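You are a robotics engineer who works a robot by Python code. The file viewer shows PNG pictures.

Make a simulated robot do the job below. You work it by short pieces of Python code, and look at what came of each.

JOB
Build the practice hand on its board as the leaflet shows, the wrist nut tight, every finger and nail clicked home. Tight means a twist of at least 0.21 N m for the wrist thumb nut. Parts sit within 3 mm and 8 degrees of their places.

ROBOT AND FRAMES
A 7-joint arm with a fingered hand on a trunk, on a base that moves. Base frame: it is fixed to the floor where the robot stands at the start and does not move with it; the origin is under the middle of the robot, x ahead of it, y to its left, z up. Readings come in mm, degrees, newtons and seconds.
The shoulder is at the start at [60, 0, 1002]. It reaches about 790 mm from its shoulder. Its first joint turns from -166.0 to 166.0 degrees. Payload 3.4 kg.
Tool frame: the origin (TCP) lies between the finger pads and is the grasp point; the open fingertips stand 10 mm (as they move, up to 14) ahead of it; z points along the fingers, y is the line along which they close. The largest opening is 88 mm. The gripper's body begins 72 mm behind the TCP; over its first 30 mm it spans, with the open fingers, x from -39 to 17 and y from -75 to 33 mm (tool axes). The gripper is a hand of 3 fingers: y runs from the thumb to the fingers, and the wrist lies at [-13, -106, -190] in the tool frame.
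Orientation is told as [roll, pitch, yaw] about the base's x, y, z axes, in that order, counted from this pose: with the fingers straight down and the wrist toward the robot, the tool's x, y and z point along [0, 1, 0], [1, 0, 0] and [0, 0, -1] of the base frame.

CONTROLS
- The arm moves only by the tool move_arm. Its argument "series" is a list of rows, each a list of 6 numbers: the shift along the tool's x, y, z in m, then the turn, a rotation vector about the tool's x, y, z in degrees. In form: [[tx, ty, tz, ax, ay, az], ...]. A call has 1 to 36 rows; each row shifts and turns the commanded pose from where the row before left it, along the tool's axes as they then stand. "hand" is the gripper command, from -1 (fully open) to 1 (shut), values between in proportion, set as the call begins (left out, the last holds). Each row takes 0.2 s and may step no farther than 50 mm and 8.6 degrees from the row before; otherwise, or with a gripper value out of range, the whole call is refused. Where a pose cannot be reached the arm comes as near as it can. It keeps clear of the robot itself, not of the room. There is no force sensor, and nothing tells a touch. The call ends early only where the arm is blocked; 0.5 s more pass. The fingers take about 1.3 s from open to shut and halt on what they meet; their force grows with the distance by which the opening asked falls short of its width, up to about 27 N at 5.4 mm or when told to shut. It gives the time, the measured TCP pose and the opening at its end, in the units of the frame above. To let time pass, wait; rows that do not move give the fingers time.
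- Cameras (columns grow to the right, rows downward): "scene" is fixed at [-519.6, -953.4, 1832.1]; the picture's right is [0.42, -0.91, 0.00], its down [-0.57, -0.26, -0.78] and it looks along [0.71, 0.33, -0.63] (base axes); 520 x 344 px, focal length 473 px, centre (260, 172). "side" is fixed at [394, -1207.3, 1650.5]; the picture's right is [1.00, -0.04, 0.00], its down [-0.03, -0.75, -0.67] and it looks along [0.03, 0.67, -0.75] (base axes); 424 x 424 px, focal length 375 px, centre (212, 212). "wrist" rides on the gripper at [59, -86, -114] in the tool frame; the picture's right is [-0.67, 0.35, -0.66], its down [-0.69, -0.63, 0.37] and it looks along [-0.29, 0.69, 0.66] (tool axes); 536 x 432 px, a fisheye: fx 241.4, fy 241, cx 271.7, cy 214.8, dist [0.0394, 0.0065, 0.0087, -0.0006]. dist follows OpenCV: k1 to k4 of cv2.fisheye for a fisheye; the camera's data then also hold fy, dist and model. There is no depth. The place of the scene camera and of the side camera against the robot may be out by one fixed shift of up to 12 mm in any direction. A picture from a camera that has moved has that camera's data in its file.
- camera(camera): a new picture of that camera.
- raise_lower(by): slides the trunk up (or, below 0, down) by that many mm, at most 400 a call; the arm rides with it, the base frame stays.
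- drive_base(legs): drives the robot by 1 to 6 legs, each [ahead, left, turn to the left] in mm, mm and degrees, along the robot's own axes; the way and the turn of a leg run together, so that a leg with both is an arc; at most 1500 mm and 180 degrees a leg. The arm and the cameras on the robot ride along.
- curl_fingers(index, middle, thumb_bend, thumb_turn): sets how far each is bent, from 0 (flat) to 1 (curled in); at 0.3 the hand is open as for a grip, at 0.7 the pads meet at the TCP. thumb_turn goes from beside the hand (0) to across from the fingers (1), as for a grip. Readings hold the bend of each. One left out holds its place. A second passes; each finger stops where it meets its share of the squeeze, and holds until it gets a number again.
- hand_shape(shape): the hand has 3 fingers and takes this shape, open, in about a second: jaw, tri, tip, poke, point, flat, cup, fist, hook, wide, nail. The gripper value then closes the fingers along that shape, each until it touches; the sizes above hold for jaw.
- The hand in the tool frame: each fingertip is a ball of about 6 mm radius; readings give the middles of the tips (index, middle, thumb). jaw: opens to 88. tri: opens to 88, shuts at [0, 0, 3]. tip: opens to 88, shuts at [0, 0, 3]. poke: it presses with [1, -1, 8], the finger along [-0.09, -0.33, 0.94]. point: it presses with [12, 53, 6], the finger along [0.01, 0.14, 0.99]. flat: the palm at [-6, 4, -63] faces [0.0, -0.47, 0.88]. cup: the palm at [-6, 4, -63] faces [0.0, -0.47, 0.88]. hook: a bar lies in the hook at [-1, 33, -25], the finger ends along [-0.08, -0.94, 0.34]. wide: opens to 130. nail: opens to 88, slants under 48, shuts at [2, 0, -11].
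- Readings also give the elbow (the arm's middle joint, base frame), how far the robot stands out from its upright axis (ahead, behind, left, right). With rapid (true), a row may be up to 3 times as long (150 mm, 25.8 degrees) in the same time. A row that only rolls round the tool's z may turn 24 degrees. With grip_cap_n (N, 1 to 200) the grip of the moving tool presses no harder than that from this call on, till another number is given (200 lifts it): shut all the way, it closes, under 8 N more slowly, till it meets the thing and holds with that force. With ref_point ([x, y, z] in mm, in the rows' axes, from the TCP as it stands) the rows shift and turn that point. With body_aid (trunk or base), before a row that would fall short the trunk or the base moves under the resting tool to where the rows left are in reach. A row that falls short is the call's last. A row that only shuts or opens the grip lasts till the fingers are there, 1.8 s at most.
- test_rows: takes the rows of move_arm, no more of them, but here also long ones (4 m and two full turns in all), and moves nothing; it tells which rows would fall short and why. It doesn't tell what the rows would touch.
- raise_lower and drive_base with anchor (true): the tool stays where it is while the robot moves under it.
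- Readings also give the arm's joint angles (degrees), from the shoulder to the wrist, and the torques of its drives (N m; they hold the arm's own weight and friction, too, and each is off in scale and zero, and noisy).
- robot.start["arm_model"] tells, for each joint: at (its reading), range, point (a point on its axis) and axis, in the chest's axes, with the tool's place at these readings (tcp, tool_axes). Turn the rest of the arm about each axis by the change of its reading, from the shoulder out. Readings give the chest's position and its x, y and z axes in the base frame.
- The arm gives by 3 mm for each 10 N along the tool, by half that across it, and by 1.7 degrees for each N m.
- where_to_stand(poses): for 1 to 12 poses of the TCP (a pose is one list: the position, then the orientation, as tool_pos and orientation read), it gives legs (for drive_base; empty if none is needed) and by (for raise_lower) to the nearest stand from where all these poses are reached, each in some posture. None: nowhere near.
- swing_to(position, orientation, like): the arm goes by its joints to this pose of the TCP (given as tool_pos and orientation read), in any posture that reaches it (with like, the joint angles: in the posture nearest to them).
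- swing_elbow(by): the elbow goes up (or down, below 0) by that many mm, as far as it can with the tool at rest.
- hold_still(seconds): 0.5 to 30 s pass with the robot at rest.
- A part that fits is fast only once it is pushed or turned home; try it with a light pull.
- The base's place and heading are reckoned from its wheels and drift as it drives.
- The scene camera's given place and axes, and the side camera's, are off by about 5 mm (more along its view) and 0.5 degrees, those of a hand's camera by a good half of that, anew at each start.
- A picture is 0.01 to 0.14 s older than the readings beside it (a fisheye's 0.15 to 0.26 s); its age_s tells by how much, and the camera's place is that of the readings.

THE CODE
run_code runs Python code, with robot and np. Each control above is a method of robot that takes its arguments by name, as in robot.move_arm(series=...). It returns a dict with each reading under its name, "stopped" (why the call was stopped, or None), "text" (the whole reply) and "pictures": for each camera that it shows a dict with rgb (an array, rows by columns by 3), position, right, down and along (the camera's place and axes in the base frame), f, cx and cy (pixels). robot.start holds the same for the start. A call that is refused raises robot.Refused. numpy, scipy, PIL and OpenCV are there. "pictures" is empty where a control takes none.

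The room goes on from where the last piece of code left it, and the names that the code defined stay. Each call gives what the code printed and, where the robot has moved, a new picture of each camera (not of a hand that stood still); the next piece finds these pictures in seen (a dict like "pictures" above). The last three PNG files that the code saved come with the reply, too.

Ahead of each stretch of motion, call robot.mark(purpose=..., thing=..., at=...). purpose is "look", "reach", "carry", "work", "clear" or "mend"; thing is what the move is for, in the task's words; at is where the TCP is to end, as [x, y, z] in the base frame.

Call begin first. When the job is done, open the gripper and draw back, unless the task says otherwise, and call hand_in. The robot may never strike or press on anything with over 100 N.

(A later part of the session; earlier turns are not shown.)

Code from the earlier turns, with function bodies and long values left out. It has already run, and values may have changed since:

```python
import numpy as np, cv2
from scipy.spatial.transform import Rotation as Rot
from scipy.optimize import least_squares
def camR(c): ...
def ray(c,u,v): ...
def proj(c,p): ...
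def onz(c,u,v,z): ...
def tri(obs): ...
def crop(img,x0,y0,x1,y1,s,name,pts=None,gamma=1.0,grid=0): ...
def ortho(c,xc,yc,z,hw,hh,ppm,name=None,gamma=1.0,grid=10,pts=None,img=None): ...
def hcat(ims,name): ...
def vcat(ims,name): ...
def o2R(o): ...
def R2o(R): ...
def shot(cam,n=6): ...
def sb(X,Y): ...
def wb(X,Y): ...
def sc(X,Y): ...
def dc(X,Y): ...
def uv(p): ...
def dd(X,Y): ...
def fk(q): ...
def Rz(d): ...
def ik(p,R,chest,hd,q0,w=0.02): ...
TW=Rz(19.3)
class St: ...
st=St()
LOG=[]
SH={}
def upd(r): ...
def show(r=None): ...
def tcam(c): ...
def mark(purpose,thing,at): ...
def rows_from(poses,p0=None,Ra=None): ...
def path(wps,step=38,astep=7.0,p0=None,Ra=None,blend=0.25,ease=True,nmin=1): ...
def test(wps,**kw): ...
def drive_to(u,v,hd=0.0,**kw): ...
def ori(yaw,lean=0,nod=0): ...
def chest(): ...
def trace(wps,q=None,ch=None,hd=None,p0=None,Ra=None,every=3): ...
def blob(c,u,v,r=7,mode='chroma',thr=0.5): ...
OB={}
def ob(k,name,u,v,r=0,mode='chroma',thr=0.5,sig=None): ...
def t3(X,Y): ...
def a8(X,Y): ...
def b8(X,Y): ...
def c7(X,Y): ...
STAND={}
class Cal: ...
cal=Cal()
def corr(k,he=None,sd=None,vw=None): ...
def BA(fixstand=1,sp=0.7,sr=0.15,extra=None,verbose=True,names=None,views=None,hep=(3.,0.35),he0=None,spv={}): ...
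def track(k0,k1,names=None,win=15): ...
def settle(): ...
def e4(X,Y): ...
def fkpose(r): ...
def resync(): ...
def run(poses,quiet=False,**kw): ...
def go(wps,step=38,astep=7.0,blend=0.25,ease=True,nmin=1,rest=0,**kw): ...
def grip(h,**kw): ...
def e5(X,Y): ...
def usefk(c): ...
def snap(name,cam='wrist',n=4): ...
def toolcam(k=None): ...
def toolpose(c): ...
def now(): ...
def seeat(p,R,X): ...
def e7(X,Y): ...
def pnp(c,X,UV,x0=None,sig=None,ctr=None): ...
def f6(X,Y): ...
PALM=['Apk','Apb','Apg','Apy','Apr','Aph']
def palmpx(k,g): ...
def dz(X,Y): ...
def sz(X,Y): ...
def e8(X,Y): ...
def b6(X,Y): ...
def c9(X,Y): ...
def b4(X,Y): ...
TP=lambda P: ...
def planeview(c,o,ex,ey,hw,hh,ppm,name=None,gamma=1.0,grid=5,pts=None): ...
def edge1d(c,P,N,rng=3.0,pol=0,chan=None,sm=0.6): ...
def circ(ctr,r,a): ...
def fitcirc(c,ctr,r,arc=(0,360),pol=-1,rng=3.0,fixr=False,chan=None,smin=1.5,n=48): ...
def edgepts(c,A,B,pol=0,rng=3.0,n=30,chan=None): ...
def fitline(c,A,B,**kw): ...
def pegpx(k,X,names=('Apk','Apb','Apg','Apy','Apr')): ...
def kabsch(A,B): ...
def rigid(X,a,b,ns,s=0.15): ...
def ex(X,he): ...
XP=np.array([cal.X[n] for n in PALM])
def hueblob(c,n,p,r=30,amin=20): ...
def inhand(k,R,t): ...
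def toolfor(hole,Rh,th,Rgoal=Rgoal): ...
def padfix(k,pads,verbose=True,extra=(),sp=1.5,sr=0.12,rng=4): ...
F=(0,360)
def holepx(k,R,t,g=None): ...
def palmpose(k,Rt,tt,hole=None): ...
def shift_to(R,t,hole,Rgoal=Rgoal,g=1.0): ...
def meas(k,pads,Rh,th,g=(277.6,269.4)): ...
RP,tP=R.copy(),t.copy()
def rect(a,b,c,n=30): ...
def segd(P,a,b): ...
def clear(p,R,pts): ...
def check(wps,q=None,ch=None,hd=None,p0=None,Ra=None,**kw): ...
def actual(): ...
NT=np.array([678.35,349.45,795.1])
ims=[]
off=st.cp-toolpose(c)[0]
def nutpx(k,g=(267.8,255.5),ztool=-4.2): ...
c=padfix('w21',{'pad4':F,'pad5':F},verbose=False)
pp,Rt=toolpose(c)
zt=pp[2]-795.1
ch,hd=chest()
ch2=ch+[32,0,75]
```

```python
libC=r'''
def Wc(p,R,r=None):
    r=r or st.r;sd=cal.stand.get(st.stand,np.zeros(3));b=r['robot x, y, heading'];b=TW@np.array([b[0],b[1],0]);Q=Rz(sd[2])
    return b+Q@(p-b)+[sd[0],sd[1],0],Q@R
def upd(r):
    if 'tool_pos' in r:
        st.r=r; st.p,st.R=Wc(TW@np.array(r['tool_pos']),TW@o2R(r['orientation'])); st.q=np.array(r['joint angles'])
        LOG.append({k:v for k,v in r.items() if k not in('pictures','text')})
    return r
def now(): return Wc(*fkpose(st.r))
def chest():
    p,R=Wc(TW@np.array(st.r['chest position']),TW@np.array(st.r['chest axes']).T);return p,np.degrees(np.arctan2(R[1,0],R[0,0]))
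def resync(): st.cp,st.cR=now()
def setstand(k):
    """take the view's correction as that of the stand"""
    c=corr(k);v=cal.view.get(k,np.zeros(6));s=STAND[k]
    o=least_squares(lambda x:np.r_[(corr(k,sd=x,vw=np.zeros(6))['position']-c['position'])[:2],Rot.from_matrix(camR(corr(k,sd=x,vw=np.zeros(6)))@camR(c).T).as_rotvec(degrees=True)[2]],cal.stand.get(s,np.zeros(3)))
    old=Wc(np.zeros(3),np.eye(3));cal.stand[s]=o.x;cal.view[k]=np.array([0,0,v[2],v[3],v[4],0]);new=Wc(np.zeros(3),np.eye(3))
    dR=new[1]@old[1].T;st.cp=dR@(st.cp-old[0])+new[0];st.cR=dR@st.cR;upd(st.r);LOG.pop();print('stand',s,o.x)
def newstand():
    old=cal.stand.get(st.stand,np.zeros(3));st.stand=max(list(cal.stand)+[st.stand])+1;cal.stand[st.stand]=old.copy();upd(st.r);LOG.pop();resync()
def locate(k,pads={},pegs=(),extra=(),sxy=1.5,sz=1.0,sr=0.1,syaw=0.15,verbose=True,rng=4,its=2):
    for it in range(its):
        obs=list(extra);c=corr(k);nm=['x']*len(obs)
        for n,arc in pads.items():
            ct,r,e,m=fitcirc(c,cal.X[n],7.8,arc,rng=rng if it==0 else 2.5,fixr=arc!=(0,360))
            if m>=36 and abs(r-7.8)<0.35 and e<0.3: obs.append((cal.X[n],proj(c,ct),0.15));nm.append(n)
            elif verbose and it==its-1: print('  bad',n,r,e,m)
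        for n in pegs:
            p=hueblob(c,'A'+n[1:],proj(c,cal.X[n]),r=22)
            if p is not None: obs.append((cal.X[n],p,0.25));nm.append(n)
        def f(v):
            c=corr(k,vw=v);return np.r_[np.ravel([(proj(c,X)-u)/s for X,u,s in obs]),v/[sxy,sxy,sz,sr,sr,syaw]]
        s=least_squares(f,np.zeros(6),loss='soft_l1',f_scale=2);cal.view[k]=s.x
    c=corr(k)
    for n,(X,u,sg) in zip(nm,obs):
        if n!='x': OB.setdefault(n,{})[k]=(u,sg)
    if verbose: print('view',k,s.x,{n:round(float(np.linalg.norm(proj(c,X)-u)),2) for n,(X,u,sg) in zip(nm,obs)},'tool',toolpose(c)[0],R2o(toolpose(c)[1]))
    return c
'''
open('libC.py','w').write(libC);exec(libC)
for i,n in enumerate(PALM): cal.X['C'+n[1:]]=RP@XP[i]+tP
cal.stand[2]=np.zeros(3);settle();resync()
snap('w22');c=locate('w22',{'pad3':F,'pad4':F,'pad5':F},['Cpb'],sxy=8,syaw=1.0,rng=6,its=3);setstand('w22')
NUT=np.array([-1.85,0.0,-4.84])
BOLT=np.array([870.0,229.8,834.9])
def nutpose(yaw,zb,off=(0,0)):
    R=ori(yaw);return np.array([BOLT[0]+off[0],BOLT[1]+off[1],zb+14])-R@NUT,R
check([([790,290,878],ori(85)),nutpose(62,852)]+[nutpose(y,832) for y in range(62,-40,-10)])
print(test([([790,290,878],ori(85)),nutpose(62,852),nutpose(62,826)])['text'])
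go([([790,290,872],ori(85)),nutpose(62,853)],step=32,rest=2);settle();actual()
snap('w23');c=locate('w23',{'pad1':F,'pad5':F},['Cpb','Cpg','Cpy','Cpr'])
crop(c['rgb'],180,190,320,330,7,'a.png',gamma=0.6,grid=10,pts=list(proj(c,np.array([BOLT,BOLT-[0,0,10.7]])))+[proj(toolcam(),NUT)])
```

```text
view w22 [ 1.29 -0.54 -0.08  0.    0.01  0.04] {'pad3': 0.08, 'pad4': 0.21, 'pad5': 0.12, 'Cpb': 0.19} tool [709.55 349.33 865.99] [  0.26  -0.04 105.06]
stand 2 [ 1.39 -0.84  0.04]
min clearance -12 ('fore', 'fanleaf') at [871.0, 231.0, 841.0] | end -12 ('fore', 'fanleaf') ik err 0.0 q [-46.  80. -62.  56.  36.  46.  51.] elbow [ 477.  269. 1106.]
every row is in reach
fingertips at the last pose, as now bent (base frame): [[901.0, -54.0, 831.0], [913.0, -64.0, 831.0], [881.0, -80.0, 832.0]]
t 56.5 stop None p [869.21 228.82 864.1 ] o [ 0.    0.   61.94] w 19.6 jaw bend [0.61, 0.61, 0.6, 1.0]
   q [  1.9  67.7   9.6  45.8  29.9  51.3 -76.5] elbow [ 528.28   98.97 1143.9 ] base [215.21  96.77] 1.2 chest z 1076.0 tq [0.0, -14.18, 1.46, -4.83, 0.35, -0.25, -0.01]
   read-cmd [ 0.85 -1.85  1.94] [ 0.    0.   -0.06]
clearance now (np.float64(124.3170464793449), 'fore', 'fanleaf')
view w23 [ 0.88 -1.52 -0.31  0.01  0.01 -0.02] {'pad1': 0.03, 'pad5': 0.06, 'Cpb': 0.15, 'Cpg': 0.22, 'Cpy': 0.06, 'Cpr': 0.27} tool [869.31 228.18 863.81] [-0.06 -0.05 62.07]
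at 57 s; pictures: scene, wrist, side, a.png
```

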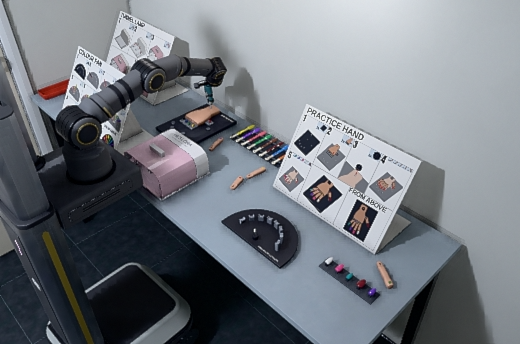

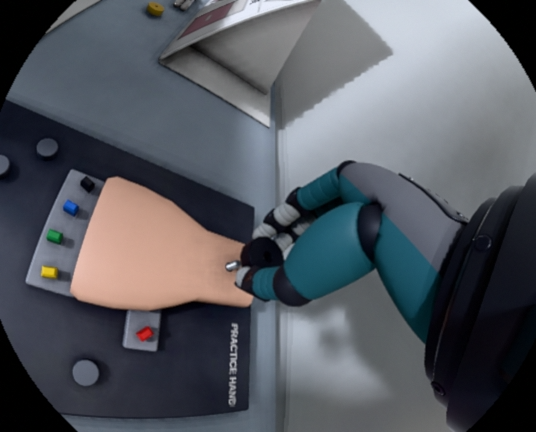

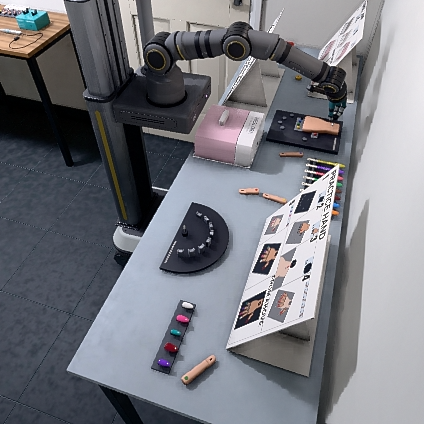

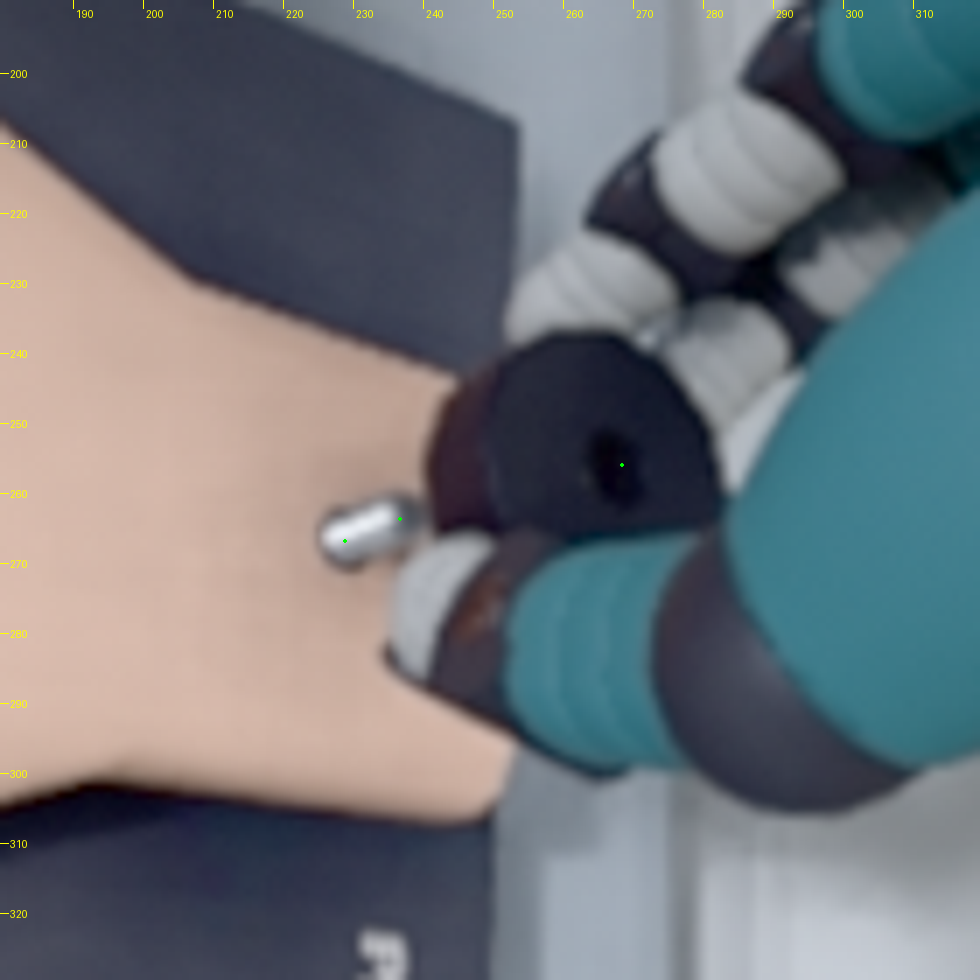

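```python
def nutfit(k,z):
    tc=toolcam(k);tc['rgb']=255*(tc['rgb']/255)**0.5
    h=onz(tc,266.7,256.5,z);a=fitcirc(tc,h,3.1,(0,360),pol=1,rng=2,smin=0.8);b=fitcirc(tc,h,13.9,(60,200),pol=1,rng=2.5,fixr=True,smin=1.5)
    return a[0],b[0],proj(tc,a[0]),proj(tc,b[0])
for z in(-4.84,-3.4): print(nutfit('w23',z))
a,b,_,_=nutfit('w23',-3.6);NUT=(a+b)/2;print(NUT)
def to_world(p,R,k):
    """commanded pose that brings the tool (as seen in picture k) to p,R"""
    pt,Rt=toolpose(corr(k));s=SH[k];return s['cp']+(np.array(p)-pt),R@Rt.T@s['cR']
p,R_=to_world(*nutpose(62,838),'w23')
mark('work','wrist thumb nut',nutpose(62,831)[0])
go([(p,R_)],step=8,rest=2)
snap('w24');c=locate('w24',{'pad1':F,'pad5':F},['Cpb','Cpg','Cpy','Cpr']);pt,Rt=toolpose(c);print('nut bottom - bolt',pt+Rt@(NUT+[0,0,14])-BOLT,nutfit('w24',-3.6)[2:])
```

```text
(array([-1.65, -0.66, -4.84]), array([-1.52, -1.91, -4.84]), array([267.72, 256.49]), array([266.85, 257.87]))
(array([-2.44,  0.48, -3.4 ]), array([-2.36, -0.59, -3.4 ]), array([267.73, 256.49]), array([267.02, 257.68]))
[-2.28 -0.23 -3.6 ]
t 58.3 stop None p [868.58 233.05 848.  ] o [-0.1  -0.1  62.04] w 19.2 jaw bend [0.62, 0.61, 0.61, 1.0]
   q [  1.7  69.5   9.9  45.4  30.   49.8 -77.3] elbow [ 532.79  103.94 1134.4 ] base [215.21  96.77] 1.2 chest z 1076.0 tq [-0.1, -13.7, 1.26, -5.03, 0.36, -0.16, 0.05]
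   read-cmd [ 1.43 -0.52  1.25] [ 0.06 -0.21  0.11]
view w24 [ 0.64 -1.41 -0.    0.01  0.01  0.07] {'pad1': 0.06, 'pad5': 0.06, 'Cpb': 0.15, 'Cpg': 0.24, 'Cpy': 0.14, 'Cpr': 0.24} tool [869.12 231.13 848.63] [-0.12 -0.07 62.08]
nut bottom - bolt [1.06 0.06 3.33] (array([267.61, 256.61]), array([267.15, 257.88]))
at 58 s; pictures: scene, wrist, side
```

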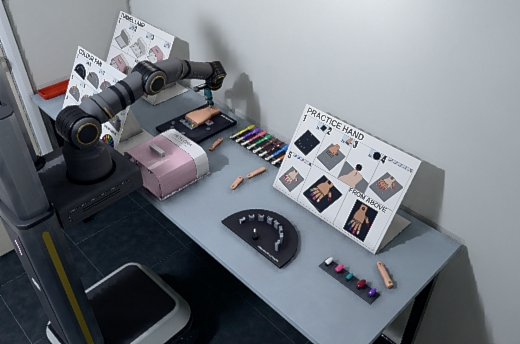

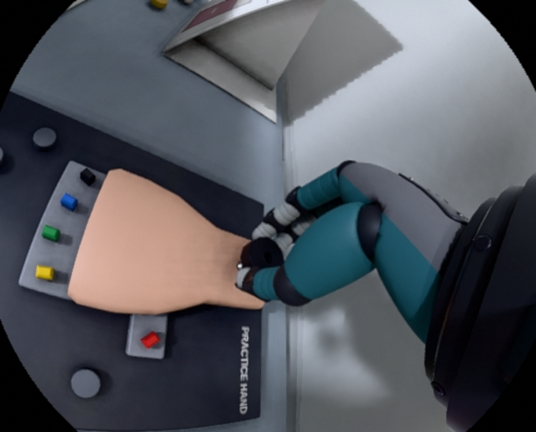

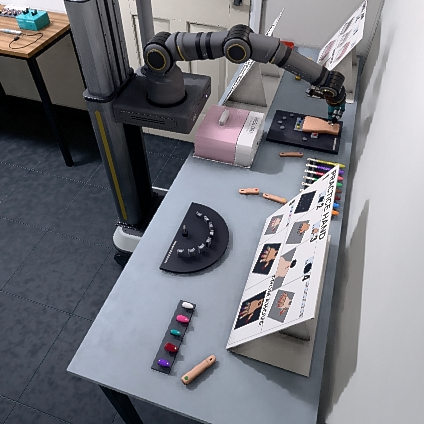

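```python
go([(st.cp+[-1.0,0,-1.5],None),(st.cp+[-1.0,0,-8],None)],step=3,blend=0,rest=2)
def nutstate(k,pads={'pad1':F,'pad5':F},pegs=['Cpb','Cpg','Cpy','Cpr']):
    snap(k);c=locate(k,pads,pegs);pt,Rt=toolpose(c);a,b,pa,pb=nutfit(k,-3.6)
    print('nut bottom - bolt (if fixed in hand)',pt+Rt@(NUT+[0,0,14])-BOLT,'px',pa,pb,'tool-cmd',pt-st.cp);return c
c=nutstate('w25')
hcat([crop(SH[k]['rgb'],215,215,305,305,8,None,gamma=0.6,grid=10) for k in('w24','w25')],'a.png')
```

```text
t 60.0 stop None p [866.64 233.43 842.4 ] o [-0.2  -0.1  62.14] w 22.3 jaw bend [0.63, 0.62, 0.59, 1.0]
   q [  1.8  69.8  10.3  46.2  30.1  48.8 -78. ] elbow [ 531.26  102.55 1131.8 ] base [215.21  96.77] 1.2 chest z 1075.5 tq [-0.31, -10.51, 0.79, -3.63, -0.01, -0.31, -0.01]
   read-cmd [ 0.49 -0.14  3.65] [ 0.01 -0.3   0.21]
view w25 [ 0.51 -2.09  0.59  0.01  0.02 -0.02] {'pad1': 0.05, 'pad5': 0.06, 'Cpb': 0.13, 'Cpg': 0.21, 'Cpy': 0.19, 'Cpr': 0.28} tool [867.39 231.79 842.65] [-0.18 -0.18 62.09]
nut bottom - bolt (if fixed in hand) [-0.65  0.73 -2.64] px [268.91 255.82] [269.55 257.07] tool-cmd [ 1.24 -1.78  3.9 ]
at 60 s; pictures: scene, wrist, side, a.png
```

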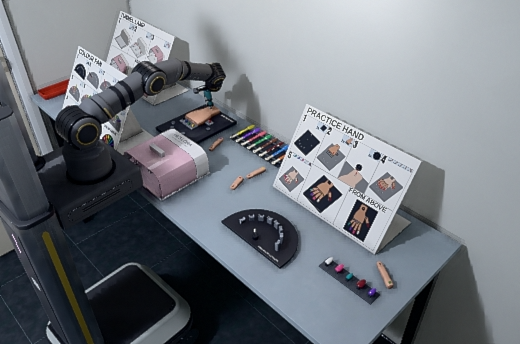

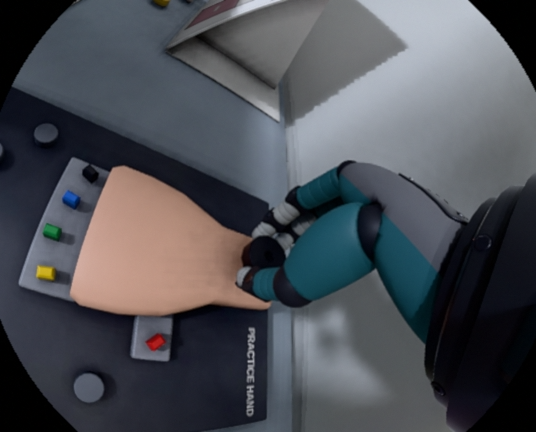

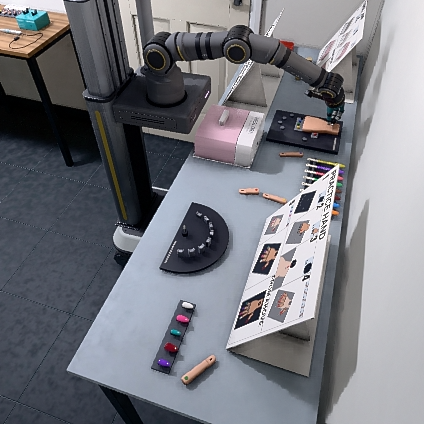

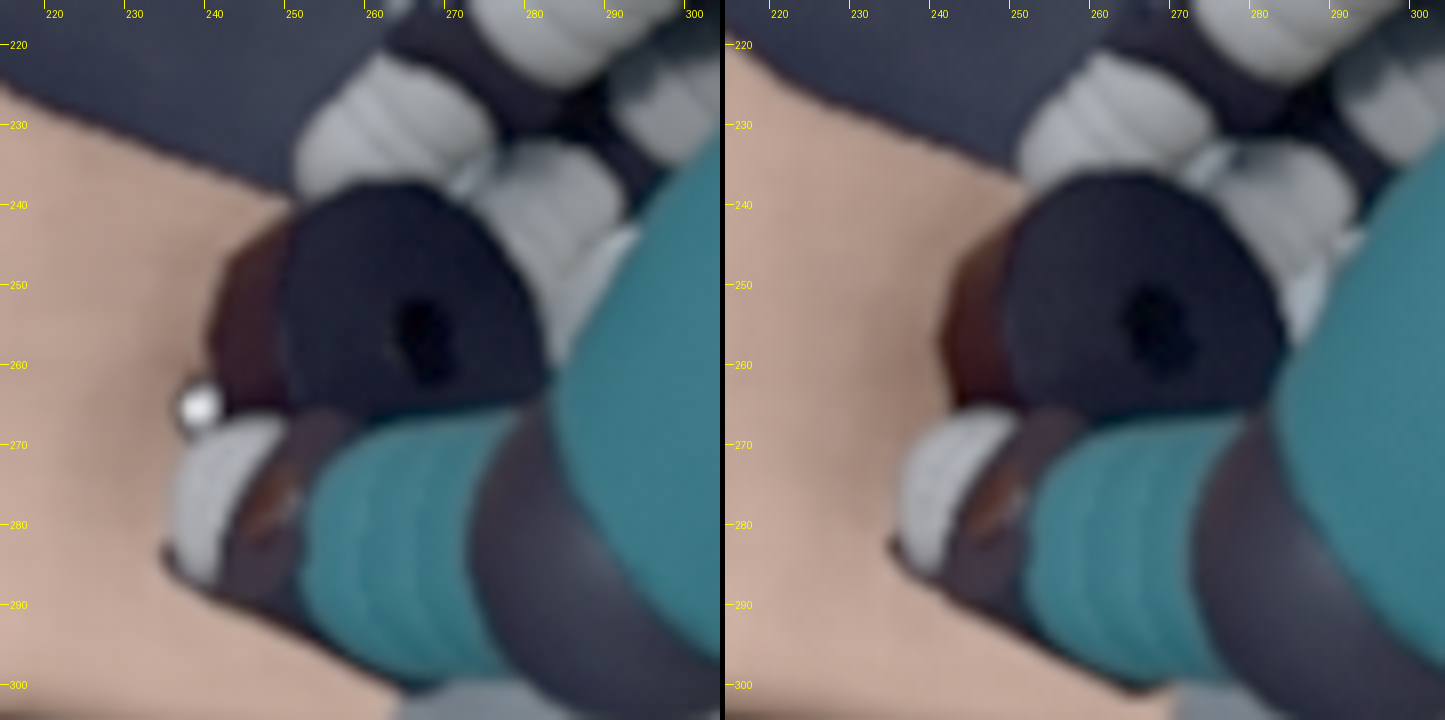

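```python
def fitnut(k,x0,c=None,draw=None,arcs=None,fixz=None,sR=20):
    """pose of the nut (top centre, tilt) in the tool frame from top rim, hole and bottom rim"""
    tc=toolcam(k) if c is None else dict(c);tc['rgb']=255*(tc['rgb']/255)**0.6
    arcs=arcs or [(0,13.8,(62,205),1),(0,13.8,(-38,30),0),(0,3.1,(0,360),1),(14,13.8,(-38,22),1)]
    def pts(x,dz,r,a): return (circ([0,0,dz],r,a))@Rot.from_rotvec([x[3],x[4],0],degrees=True).as_matrix().T+x[:3]
    x=np.array(x0,float)
    for it in range(4):
        S=[]
        for dz,r,arc,pol in arcs:
            a=np.radians(np.linspace(*arc,24));P=proj(tc,pts(x,dz,r,a));N=proj(tc,pts(x,dz,r,a+.01))-P;N=np.stack([N[:,1],-N[:,0]],-1);N/=np.linalg.norm(N,axis=1,keepdims=True)
            N*=np.sign(((proj(tc,pts(x,dz,r*1.05,a))-P)*N).sum(1))[:,None]
            t,s=edge1d(tc,P,N,2.5 if it<2 else 1.5,pol,chan=(1,0,0) if dz==0 and r>5 else None);S.append((dz,r,a,P+t[:,None]*N,N,s>1.0))
        f=lambda y:np.r_[np.concatenate([((proj(tc,pts(y,dz,r,a))-E)*N).sum(1)[ok] for dz,r,a,E,N,ok in S])/0.4,(y[2]-x0[2])/(fixz or 1.0),y[3:]/sR]
        o=least_squares(f,x,loss='soft_l1');x=o.x
    im=crop(tc['rgb'],215,215,305,305,6,None,pts=np.vstack([E[ok] for dz,r,a,E,N,ok in S]))
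    return x,pts(x,14,0,np.zeros(1))[0],np.median(np.abs(o.fun))*.4,im
ims=[]
for k_ in('w21','w23','w24','w25'):
    x_,b,e,im=fitnut(k_,[-2,0,-4.5,0,0],fixz=0.3);pt,Rt=toolpose(corr(k_));print(k_,x_,b,round(e,2),'bottom-bolt',pt+Rt@b-BOLT,'tilt world',Rt@[x_[3],x_[4],0]);ims.append(im)
vcat([hcat(ims[:2],None),hcat(ims[2:],None)],'a.png')
```

```text
w21 [-2.25  0.57 -4.7   4.01  2.31] [-1.69 -0.41  9.25] 0.24 bottom-bolt [-190.73  119.62  -53.9 ] tilt world [-4.48  1.18  0.02]
w23 [-1.44 -0.91 -4.76  4.61 -3.31] [-2.25 -2.04  9.17] 0.35 bottom-bolt [ 0.36 -4.47 19.73] tilt world [-5.62 -0.77 -0.01]
w24 [-2.3  -0.5  -4.2   4.32 -4.32] [-3.35 -1.56  9.72] 0.4 bottom-bolt [ 1.38 -1.61  4.01] tilt world [-5.84 -1.79 -0.01]
w25 [-2.    0.32 -4.6   1.71 -9.71] [-4.36 -0.1   9.19] 0.34 bottom-bolt [ 1.24 -0.13 -1.43] tilt world [-6.06 -7.78 -0.04]
at 60 s; pictures: a.png
```

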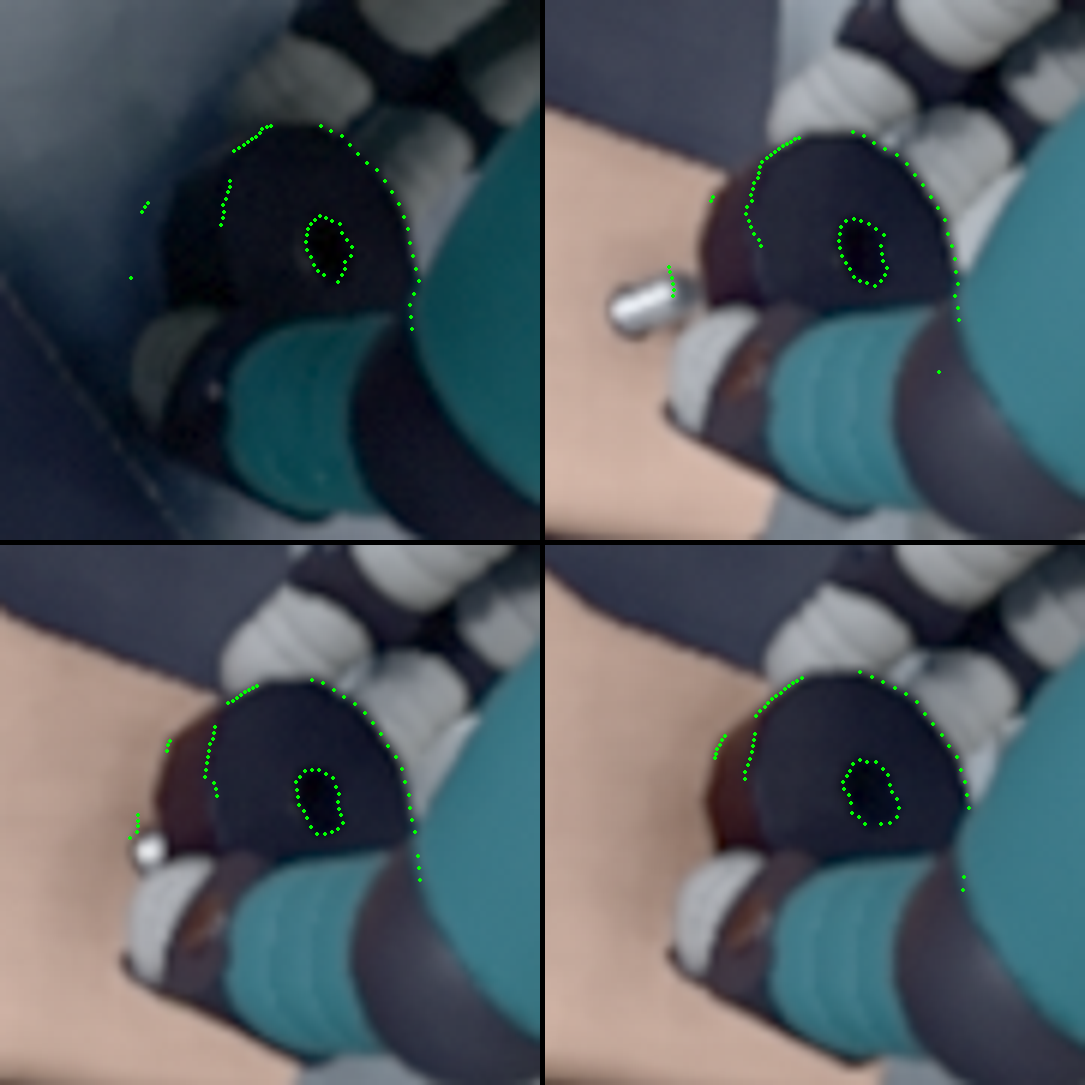

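```python
ims=[]
for k_ in('w9','w14','w19','w20'):
    c=corr(k_);d=c['position'][:2]-NT[:2];a0=np.degrees(np.arctan2(d[1],d[0]));pts=[]
    for z in(795.1,784,781): pts+=list(proj(c,circ([678.4,349.6,z],13.9,np.radians(np.linspace(a0-90,a0+90,19) if z<790 else np.linspace(0,360,36)))))
    p=proj(c,[678.4,349.6,790]).round();ims.append(crop(c['rgb'],p[0]-28,p[1]-28,p[0]+28,p[1]+28,7,None,gamma=0.45,pts=pts))
hcat(ims,'a.png')
```

```text
at 60 s; pictures: a.png
```

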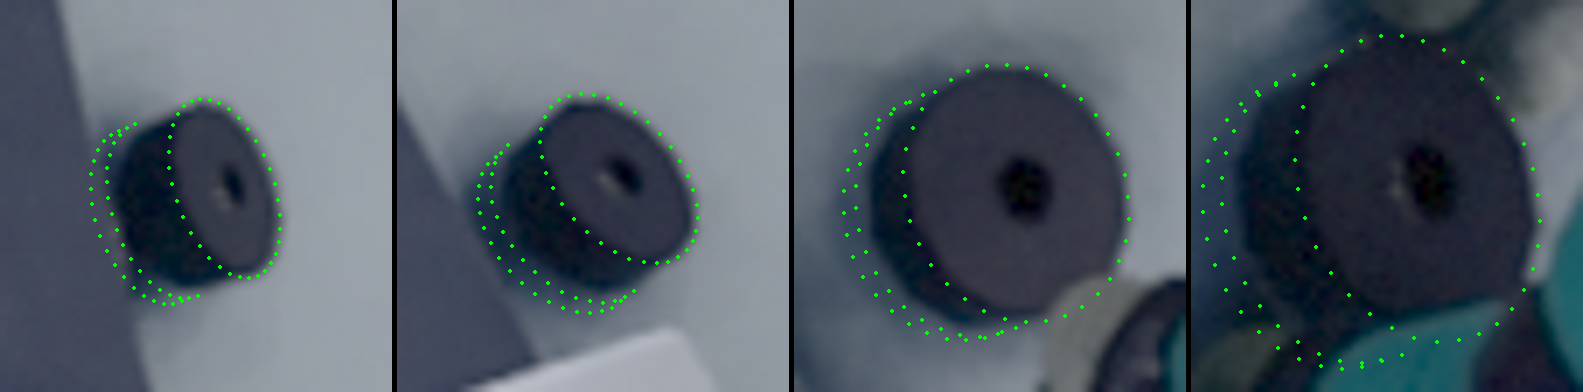

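```python
ARC=[(0,13.25,(62,190),1),(0,13.25,(-65,10),0),(0,3.1,(0,360),1),(9.5,13.25,(-40,22),1)]
ims=[]
for k_ in('w20','w21','w23','w24','w25'):
    x_,b,e,im=fitnut(k_,[-2,0,-4.1 if k_=='w20' else -4.6,0,0],fixz=0.3,arcs=ARC);pt,Rt=toolpose(corr(k_));print(k_,x_,b,round(e,2),'top-bolt',pt+Rt@x_[:3]-BOLT,'bottom-bolt',pt+Rt@b-BOLT,'tilt world',Rt@[x_[3],x_[4],0]);ims.append(im)
vcat([hcat(ims[1:3],None),hcat(ims[3:],None)],'a.png')
```

```text
w20 [-0.1  -1.43 -5.54  1.59  0.85] [ 0.11 -1.82  8.45] 0.25 top-bolt [-192.04  119.07  -38.33] bottom-bolt [-192.18  118.58  -52.32] tilt world [-1.76  0.41  0.  ]
w21 [-0.96 -1.21 -6.73  2.46  0.58] [-0.82 -1.81  7.25] 0.39 top-bolt [-191.14  118.69  -37.91] bottom-bolt [-191.19  118.04  -51.9 ] tilt world [-2.53 -0.08  0.01]
w23 [-0.83 -0.83 -5.21  4.27 -4.73] [-1.98 -1.87  8.7 ] 0.2 top-bolt [-0.35 -2.75 34.12] bottom-bolt [ 0.19 -4.2  20.2 ] tilt world [-5.99 -2.17 -0.01]
w24 [-0.87 -1.9  -6.14  3.04 -2.87] [-1.57 -2.64  7.83] 0.21 top-bolt [-1.02 -0.75 19.87] bottom-bolt [-0.71 -1.74  5.9 ] tilt world [-4.03 -1.12 -0.01]
w25 [-1.07 -0.16 -5.42  0.37 -8.51] [-3.14 -0.25  8.42] 0.28 top-bolt [-1.76  1.34 13.18] bottom-bolt [ 0.09  0.31 -0.66] tilt world [-4.31 -7.35 -0.03]
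at 60 s; pictures: a.png
```

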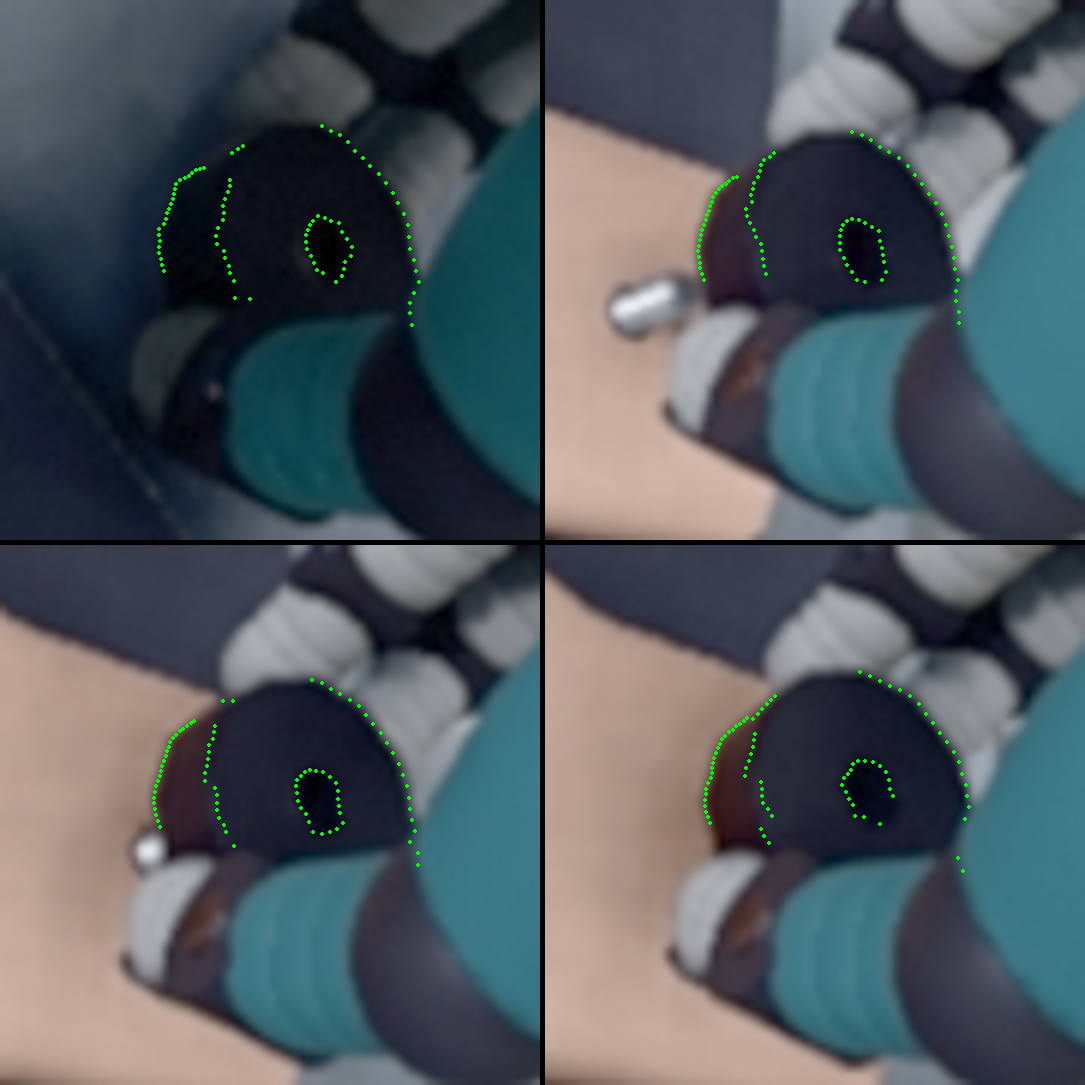

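```python
def turn(da,dz=0,dxy=(0,0),axis=None,astep=8,**kw):
    """turn the commanded pose about the vertical through axis"""
    n=max(int(np.ceil(abs(da)/astep+1.2)),2);w=np.minimum(np.minimum(np.arange(1,n+1),np.arange(n,0,-1))/2.0,1);S=np.cumsum(w)/w.sum()
    ax=np.array([axis[0],axis[1],0]);ps=[]
    for s in S:
        Q=Rz(da*s);ps.append((ax+Q@(st.cp-ax)+s*np.array([dxy[0],dxy[1],dz]),Q@st.cR))
    rest=kw.pop('rest',0)
    return run(ps+[ps[-1]]*rest,**kw)
go([(st.cp+[1.2,-0.8,0.8],None)],quiet=True)
AX=st.cp+st.cR@[-2,0,0];print(AX)
turn(-30,axis=AX,rest=2)
def nutstate(k,pads={'pad1':F,'pad5':F},pegs=['Cpb','Cpg','Cpy','Cpr']):
    snap(k);c=locate(k,pads,pegs);pt,Rt=toolpose(c);x_,b,e,im=fitnut(k,[-2,0,-4.6,0,0],fixz=0.3,arcs=ARC)
    o,d=ray(c,*proj(toolcam(),x_[:3]));s=(BOLT[:2]-o[:2])@d[:2]/(d[:2]@d[:2]);q=o+s*d
    print('nut',x_,round(e,2),'top-bolt',pt+Rt@x_[:3]-BOLT,'on axis',q-BOLT,'tool-cmd',pt-st.cp);actual();return im
nutstate('w26').save('a.png')
```

```text
[869.11 231.83 839.55]
t 62.2 stop None p [868.97 234.04 842.8 ] o [-0.1  -0.3  31.84] w 22.4 jaw bend [0.62, 0.6, 0.6, 1.0]
   q [ -5.4  57.8   2.   68.   34.7  23.6 -53.2] elbow [ 516.28  128.99 1183.9 ] base [215.31  96.8 ] 1.2 chest z 1075.5 tq [2.02, -9.9, -0.74, -2.67, -0.3, -0.05, -0.04]
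   read-cmd [0.92 0.51 3.25] [ 0.05 -0.38 -0.09]
numpy/_core/fromnumeric.py:3860: RuntimeWarning: Mean of empty slice.
  return _methods._mean(a, axis=axis, dtype=dtype,
numpy/_core/_methods.py:144: RuntimeWarning: invalid value encountered in scalar divide
  ret = ret.dtype.type(ret / rcount)
  bad pad1 7.868947180173955 0.07453991350514529 15
  bad pad5 7.8 nan 0
view w26 [ 0.91 -4.11  0.39 -0.03 -0.02  0.11] {'Cpb': 0.28, 'Cpg': 0.11, 'Cpy': 0.19, 'Cpr': 0.12} tool [869.08 231.34 842.54] [ 0.03 -0.22 32.03]
nut [-2.5   1.77 -4.59 -1.49 -4.88] 0.24 top-bolt [ 1.89  0.35 12.24] on axis [ 0.02  0.42 14.14] tool-cmd [ 1.02 -2.18  2.98]
clearance now (np.float64(99.65925459789617), 'fore', 'fanleaf')
at 62 s; pictures: scene, wrist, side, a.png
```

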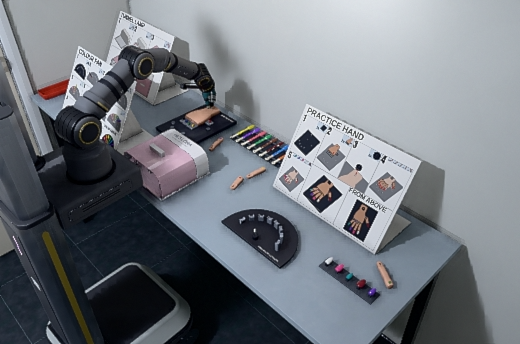

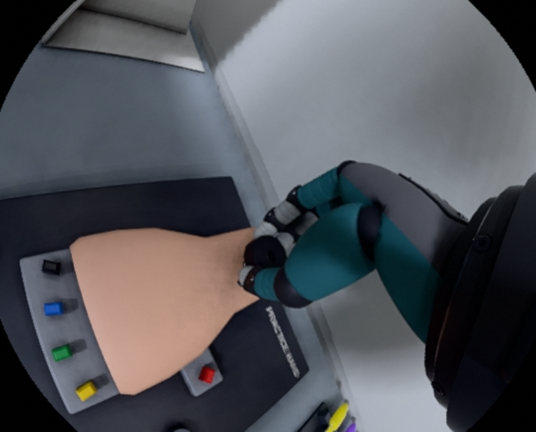

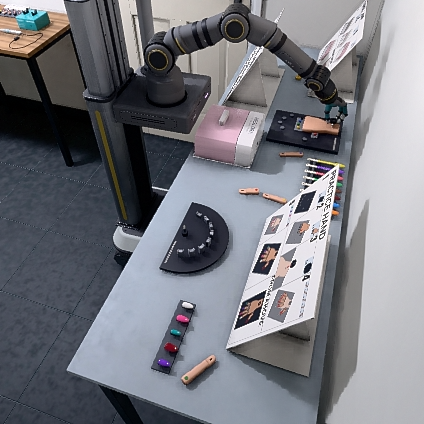

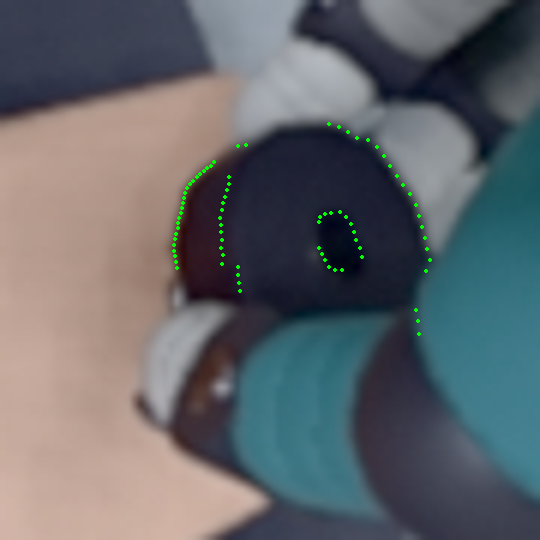

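```python
show();print(st.cp,R2o(st.cR))
ims=[]
G={'w9':(109,22),'w19':(63,272),'w21':(63,259),'w22':(50,244)}
for k_,p in G.items(): ims.append(crop(SH[k_]['rgb'],p[0]-15,p[1]-15,p[0]+15,p[1]+15,10,None,gamma=0.7,grid=5))
hcat(ims,'a.png')
hcat([crop(SH[k_]['rgb'],225,220,300,295,7,None,gamma=0.5,grid=10) for k_ in('w24','w25','w26')],'b.png')
d=snap('d2','side');s=snap('s2','scene')
hcat([crop(d['rgb'],300,90,360,145,10,None,gamma=0.7,grid=10),crop(s['rgb'],180,80,240,135,10,None,gamma=0.7,grid=10)],'c.png')
```

```text
t 62.2 stop None p [868.97 234.04 842.8 ] o [-0.1  -0.3  31.84] w 22.4 jaw bend [0.62, 0.6, 0.6, 1.0]
   q [ -5.4  57.8   2.   68.   34.7  23.6 -53.2] elbow [ 516.28  128.99 1183.9 ] base [215.31  96.8 ] 1.2 chest z 1075.5 tq [2.02, -9.9, -0.74, -2.67, -0.3, -0.05, -0.04]
[868.05 233.52 839.55] [ 0.06  0.05 31.93]
at 62 s; pictures: a.png, b.png, c.png
```

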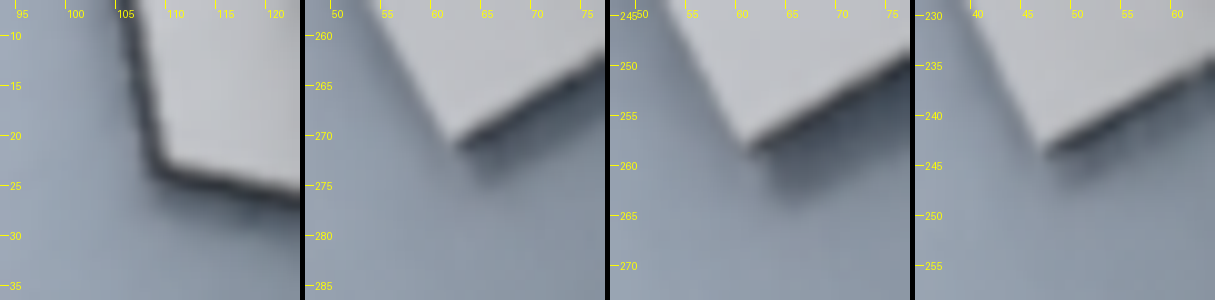

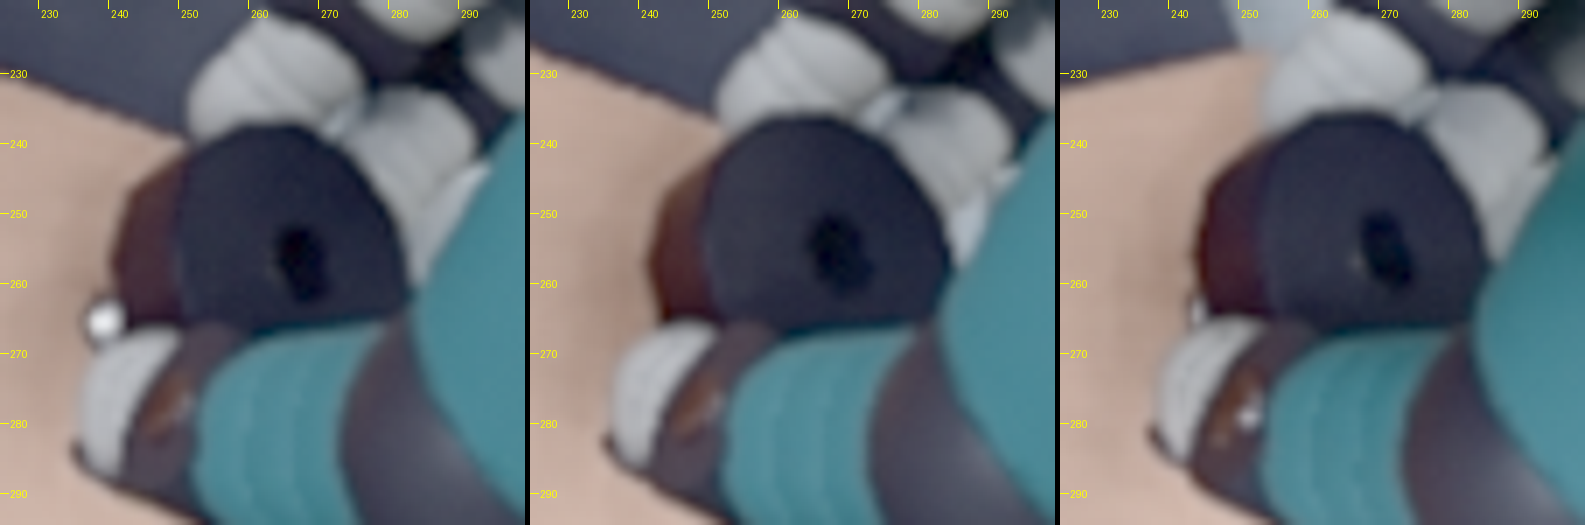

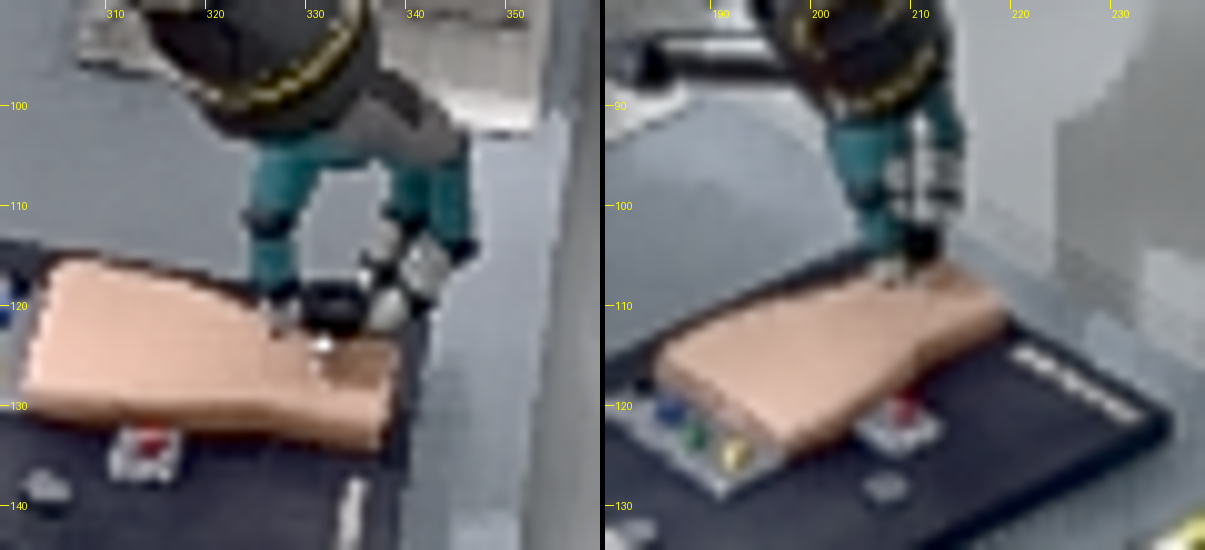

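```python
G={'w9':(110.0,22.3),'w19':(61.7,271.0),'w21':(60.8,258.5),'w22':(46.8,243.7)}
print(tri([(corr(k_),*p) for k_,p in G.items()]))
def imshift(k0,k1,x0,y0,x1,y1):
    a=[np.log(SH[k]['rgb'].mean(2)+10).astype(np.float32) for k in(k0,k1)]
    w=np.float32([[1,0,x0],[0,1,y0]])
    cc,w=cv2.findTransformECC(a[0][y0:y1,x0:x1].copy(),a[1],w,cv2.MOTION_TRANSLATION,(3,60,1e-6),None,1)
    return np.round(w[:,2]-[x0,y0],2),round(cc,3)
for box in((262,130,276,145),(326,142,344,158),(272,105,281,114)): print('side',box,imshift('d0','d2',*box))
print('scene',imshift('s0','s2',224,115,240,128))
c=corr('w26');print(proj(c,BOLT-[0,0,10.7]))
```

```text
(array([617.69, 257.36, 784.72]), array([0.12, 0.16, 0.18, 0.11]))
side (262, 130, 276, 145) (array([0.04, 0.01]), 0.993)
side (326, 142, 344, 158) (array([-0.13,  0.07]), 0.974)
side (272, 105, 281, 114) (array([-0.01,  0.05]), 0.999)
scene (array([0.05, 0.08]), 0.972)
[246.19 264.19]
at 62 s; pictures: none, as the robot has not moved
```

```python
for k_ in('w21','w23','w24','w25','w26'): print(k_,SH[k_]['r']['fingertips'],SH[k_]['r']['joint torques'])
cal.view['d2']=cal.view['d0'];cal.view['s2']=cal.view['s0'];cal.view['d1']=cal.view['d0']
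ims=[]
for k_,box in(('d2',(322,110,346,132)),('s2',(200,95,224,117))):
    c=corr(k_);pts=list(proj(c,circ(BOLT+[0,0,14.1],13.3,np.linspace(0,6.28,24))))+list(proj(c,circ(BOLT+[0,0,4.6],13.3,np.linspace(0,6.28,24))))+list(proj(c,np.array([BOLT,BOLT-[0,0,10.7],cal.X['Cpr']])))
    ims.append(crop(SH[k_]['rgb'],*box,28,None,gamma=0.6,pts=pts))
hcat(ims,'a.png')
```

```text
w21 [[6.5, 14.5, 3.1], [-9.7, 17.0, 3.1], [-0.3, -16.4, 1.9]] [-0.26, -11.61, 2.3, -4.58, 0.36, 0.08, 0.02]
w23 [[5.1, 15.0, 3.9], [-9.3, 16.1, 3.6], [0.5, -16.8, 1.6]] [-0.25, -13.91, 1.26, -5.02, 0.37, -0.16, 0.0]
w24 [[5.0, 15.2, 2.5], [-9.3, 16.1, 3.6], [-0.2, -17.4, 2.9]] [-0.1, -13.7, 1.26, -5.03, 0.36, -0.16, 0.05]
w25 [[3.0, 14.4, 3.4], [-8.7, 16.4, 2.2], [0.3, -17.0, 2.4]] [-0.31, -10.51, 0.79, -3.63, -0.01, -0.31, -0.01]
w26 [[4.6, 15.1, 3.6], [-10.6, 18.0, 2.9], [-0.5, -16.3, 2.1]] [2.02, -9.9, -0.74, -2.67, -0.3, -0.05, -0.04]
at 62 s; pictures: a.png
```

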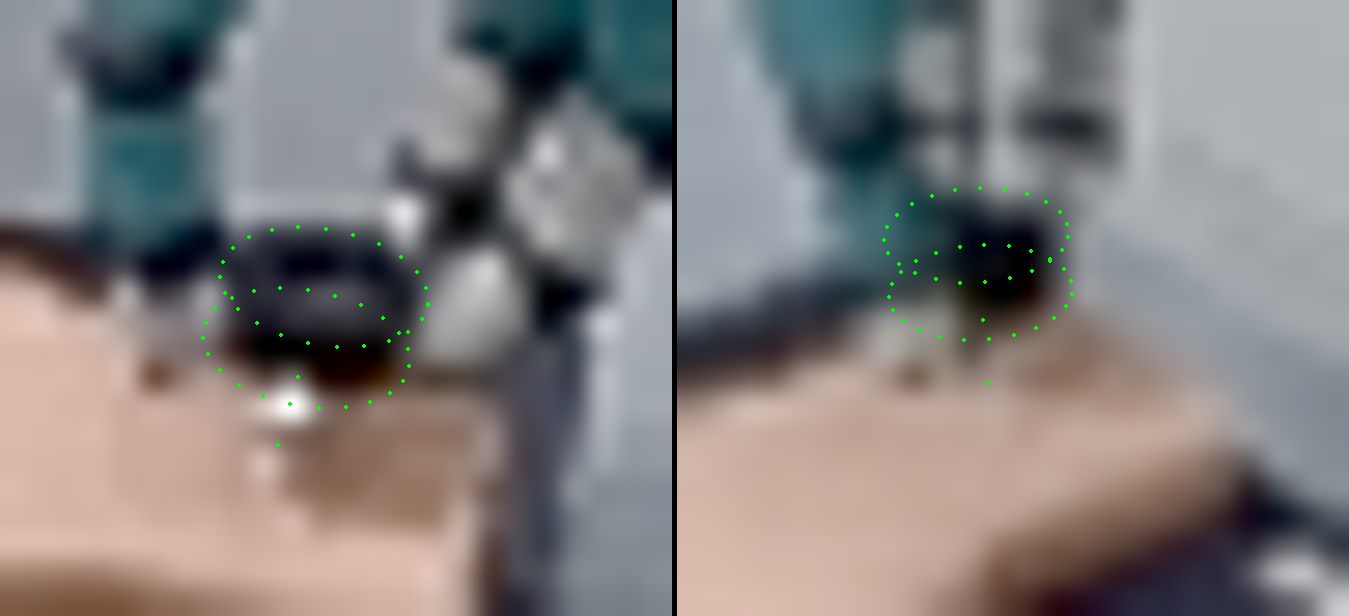

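```python
def arc(da,axis,n=8):
    ax=np.array([axis[0],axis[1],0]);return [(ax+Rz(s)@(st.cp-ax),Rz(s)@st.cR) for s in np.linspace(0,da,n+1)[1:]]
for da in(-30,-45,-60): check(arc(da,AX),blend=0)
turn(-36,axis=AX,rest=2)
nutstate('w27',pads={}).save('a.png');print(st.r['fingertips'])
```

```text
min clearance 43 ('fore', 'fanleaf') at [869.0, 234.0, 840.0] | end 43 ('fore', 'fanleaf') ik err 0.0 q [-30.  59. -28.  73.  38.  18. -11.] elbow [ 491.  211. 1183.]
min clearance 15 ('fore', 'fanleaf') at [870.0, 234.0, 840.0] | end 15 ('fore', 'fanleaf') ik err 0.0 q [-41.  67. -45.  70.  38.  25.  14.] elbow [ 478.  250. 1156.]
min clearance -3 ('fore', 'fanleaf') at [870.0, 234.0, 840.0] | end -3 ('fore', 'fanleaf') ik err 0.0 q [-46.  75. -56.  63.  36.  36.  38.] elbow [ 473.  269. 1125.]
t 64.1 stop None p [870.99 234.32 840.8 ] o [ 0.   -0.1  -4.06] w 22.0 jaw bend [0.61, 0.6, 0.6, 1.0]
   q [-35.1  62.1 -34.9  71.2  36.6  20.6   0.5] elbow [ 484.86  228.71 1173.6 ] base [215.21  96.77] 1.2 chest z 1076.0 tq [1.71, -11.68, -3.23, -2.9, -0.24, -0.2, -0.14]
   read-cmd [1.74 0.5  1.25] [-0.07 -0.14  0.01]
view w27 [ 5.91 -5.24 -2.6  -0.05 -0.08 -2.9 ] {'Cpb': 0.51, 'Cpr': 0.83} tool [875.07 225.96 837.27] [ 0.04 -0.06 -6.95]
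nut [-1.88  0.01 -6.29  2.96  3.12] 0.27 top-bolt [ 4.85 -5.71  8.66] on axis [-0.7  -0.79 16.22] tool-cmd [ 5.82 -7.86 -2.29]
clearance now (np.float64(32.16401848292735), 'fore', 'fanleaf')
[[5.3, 16.6, 3.4], [-8.4, 17.5, 2.9], [0.0, -16.8, 1.7]]
at 64 s; pictures: scene, wrist, side, a.png
```

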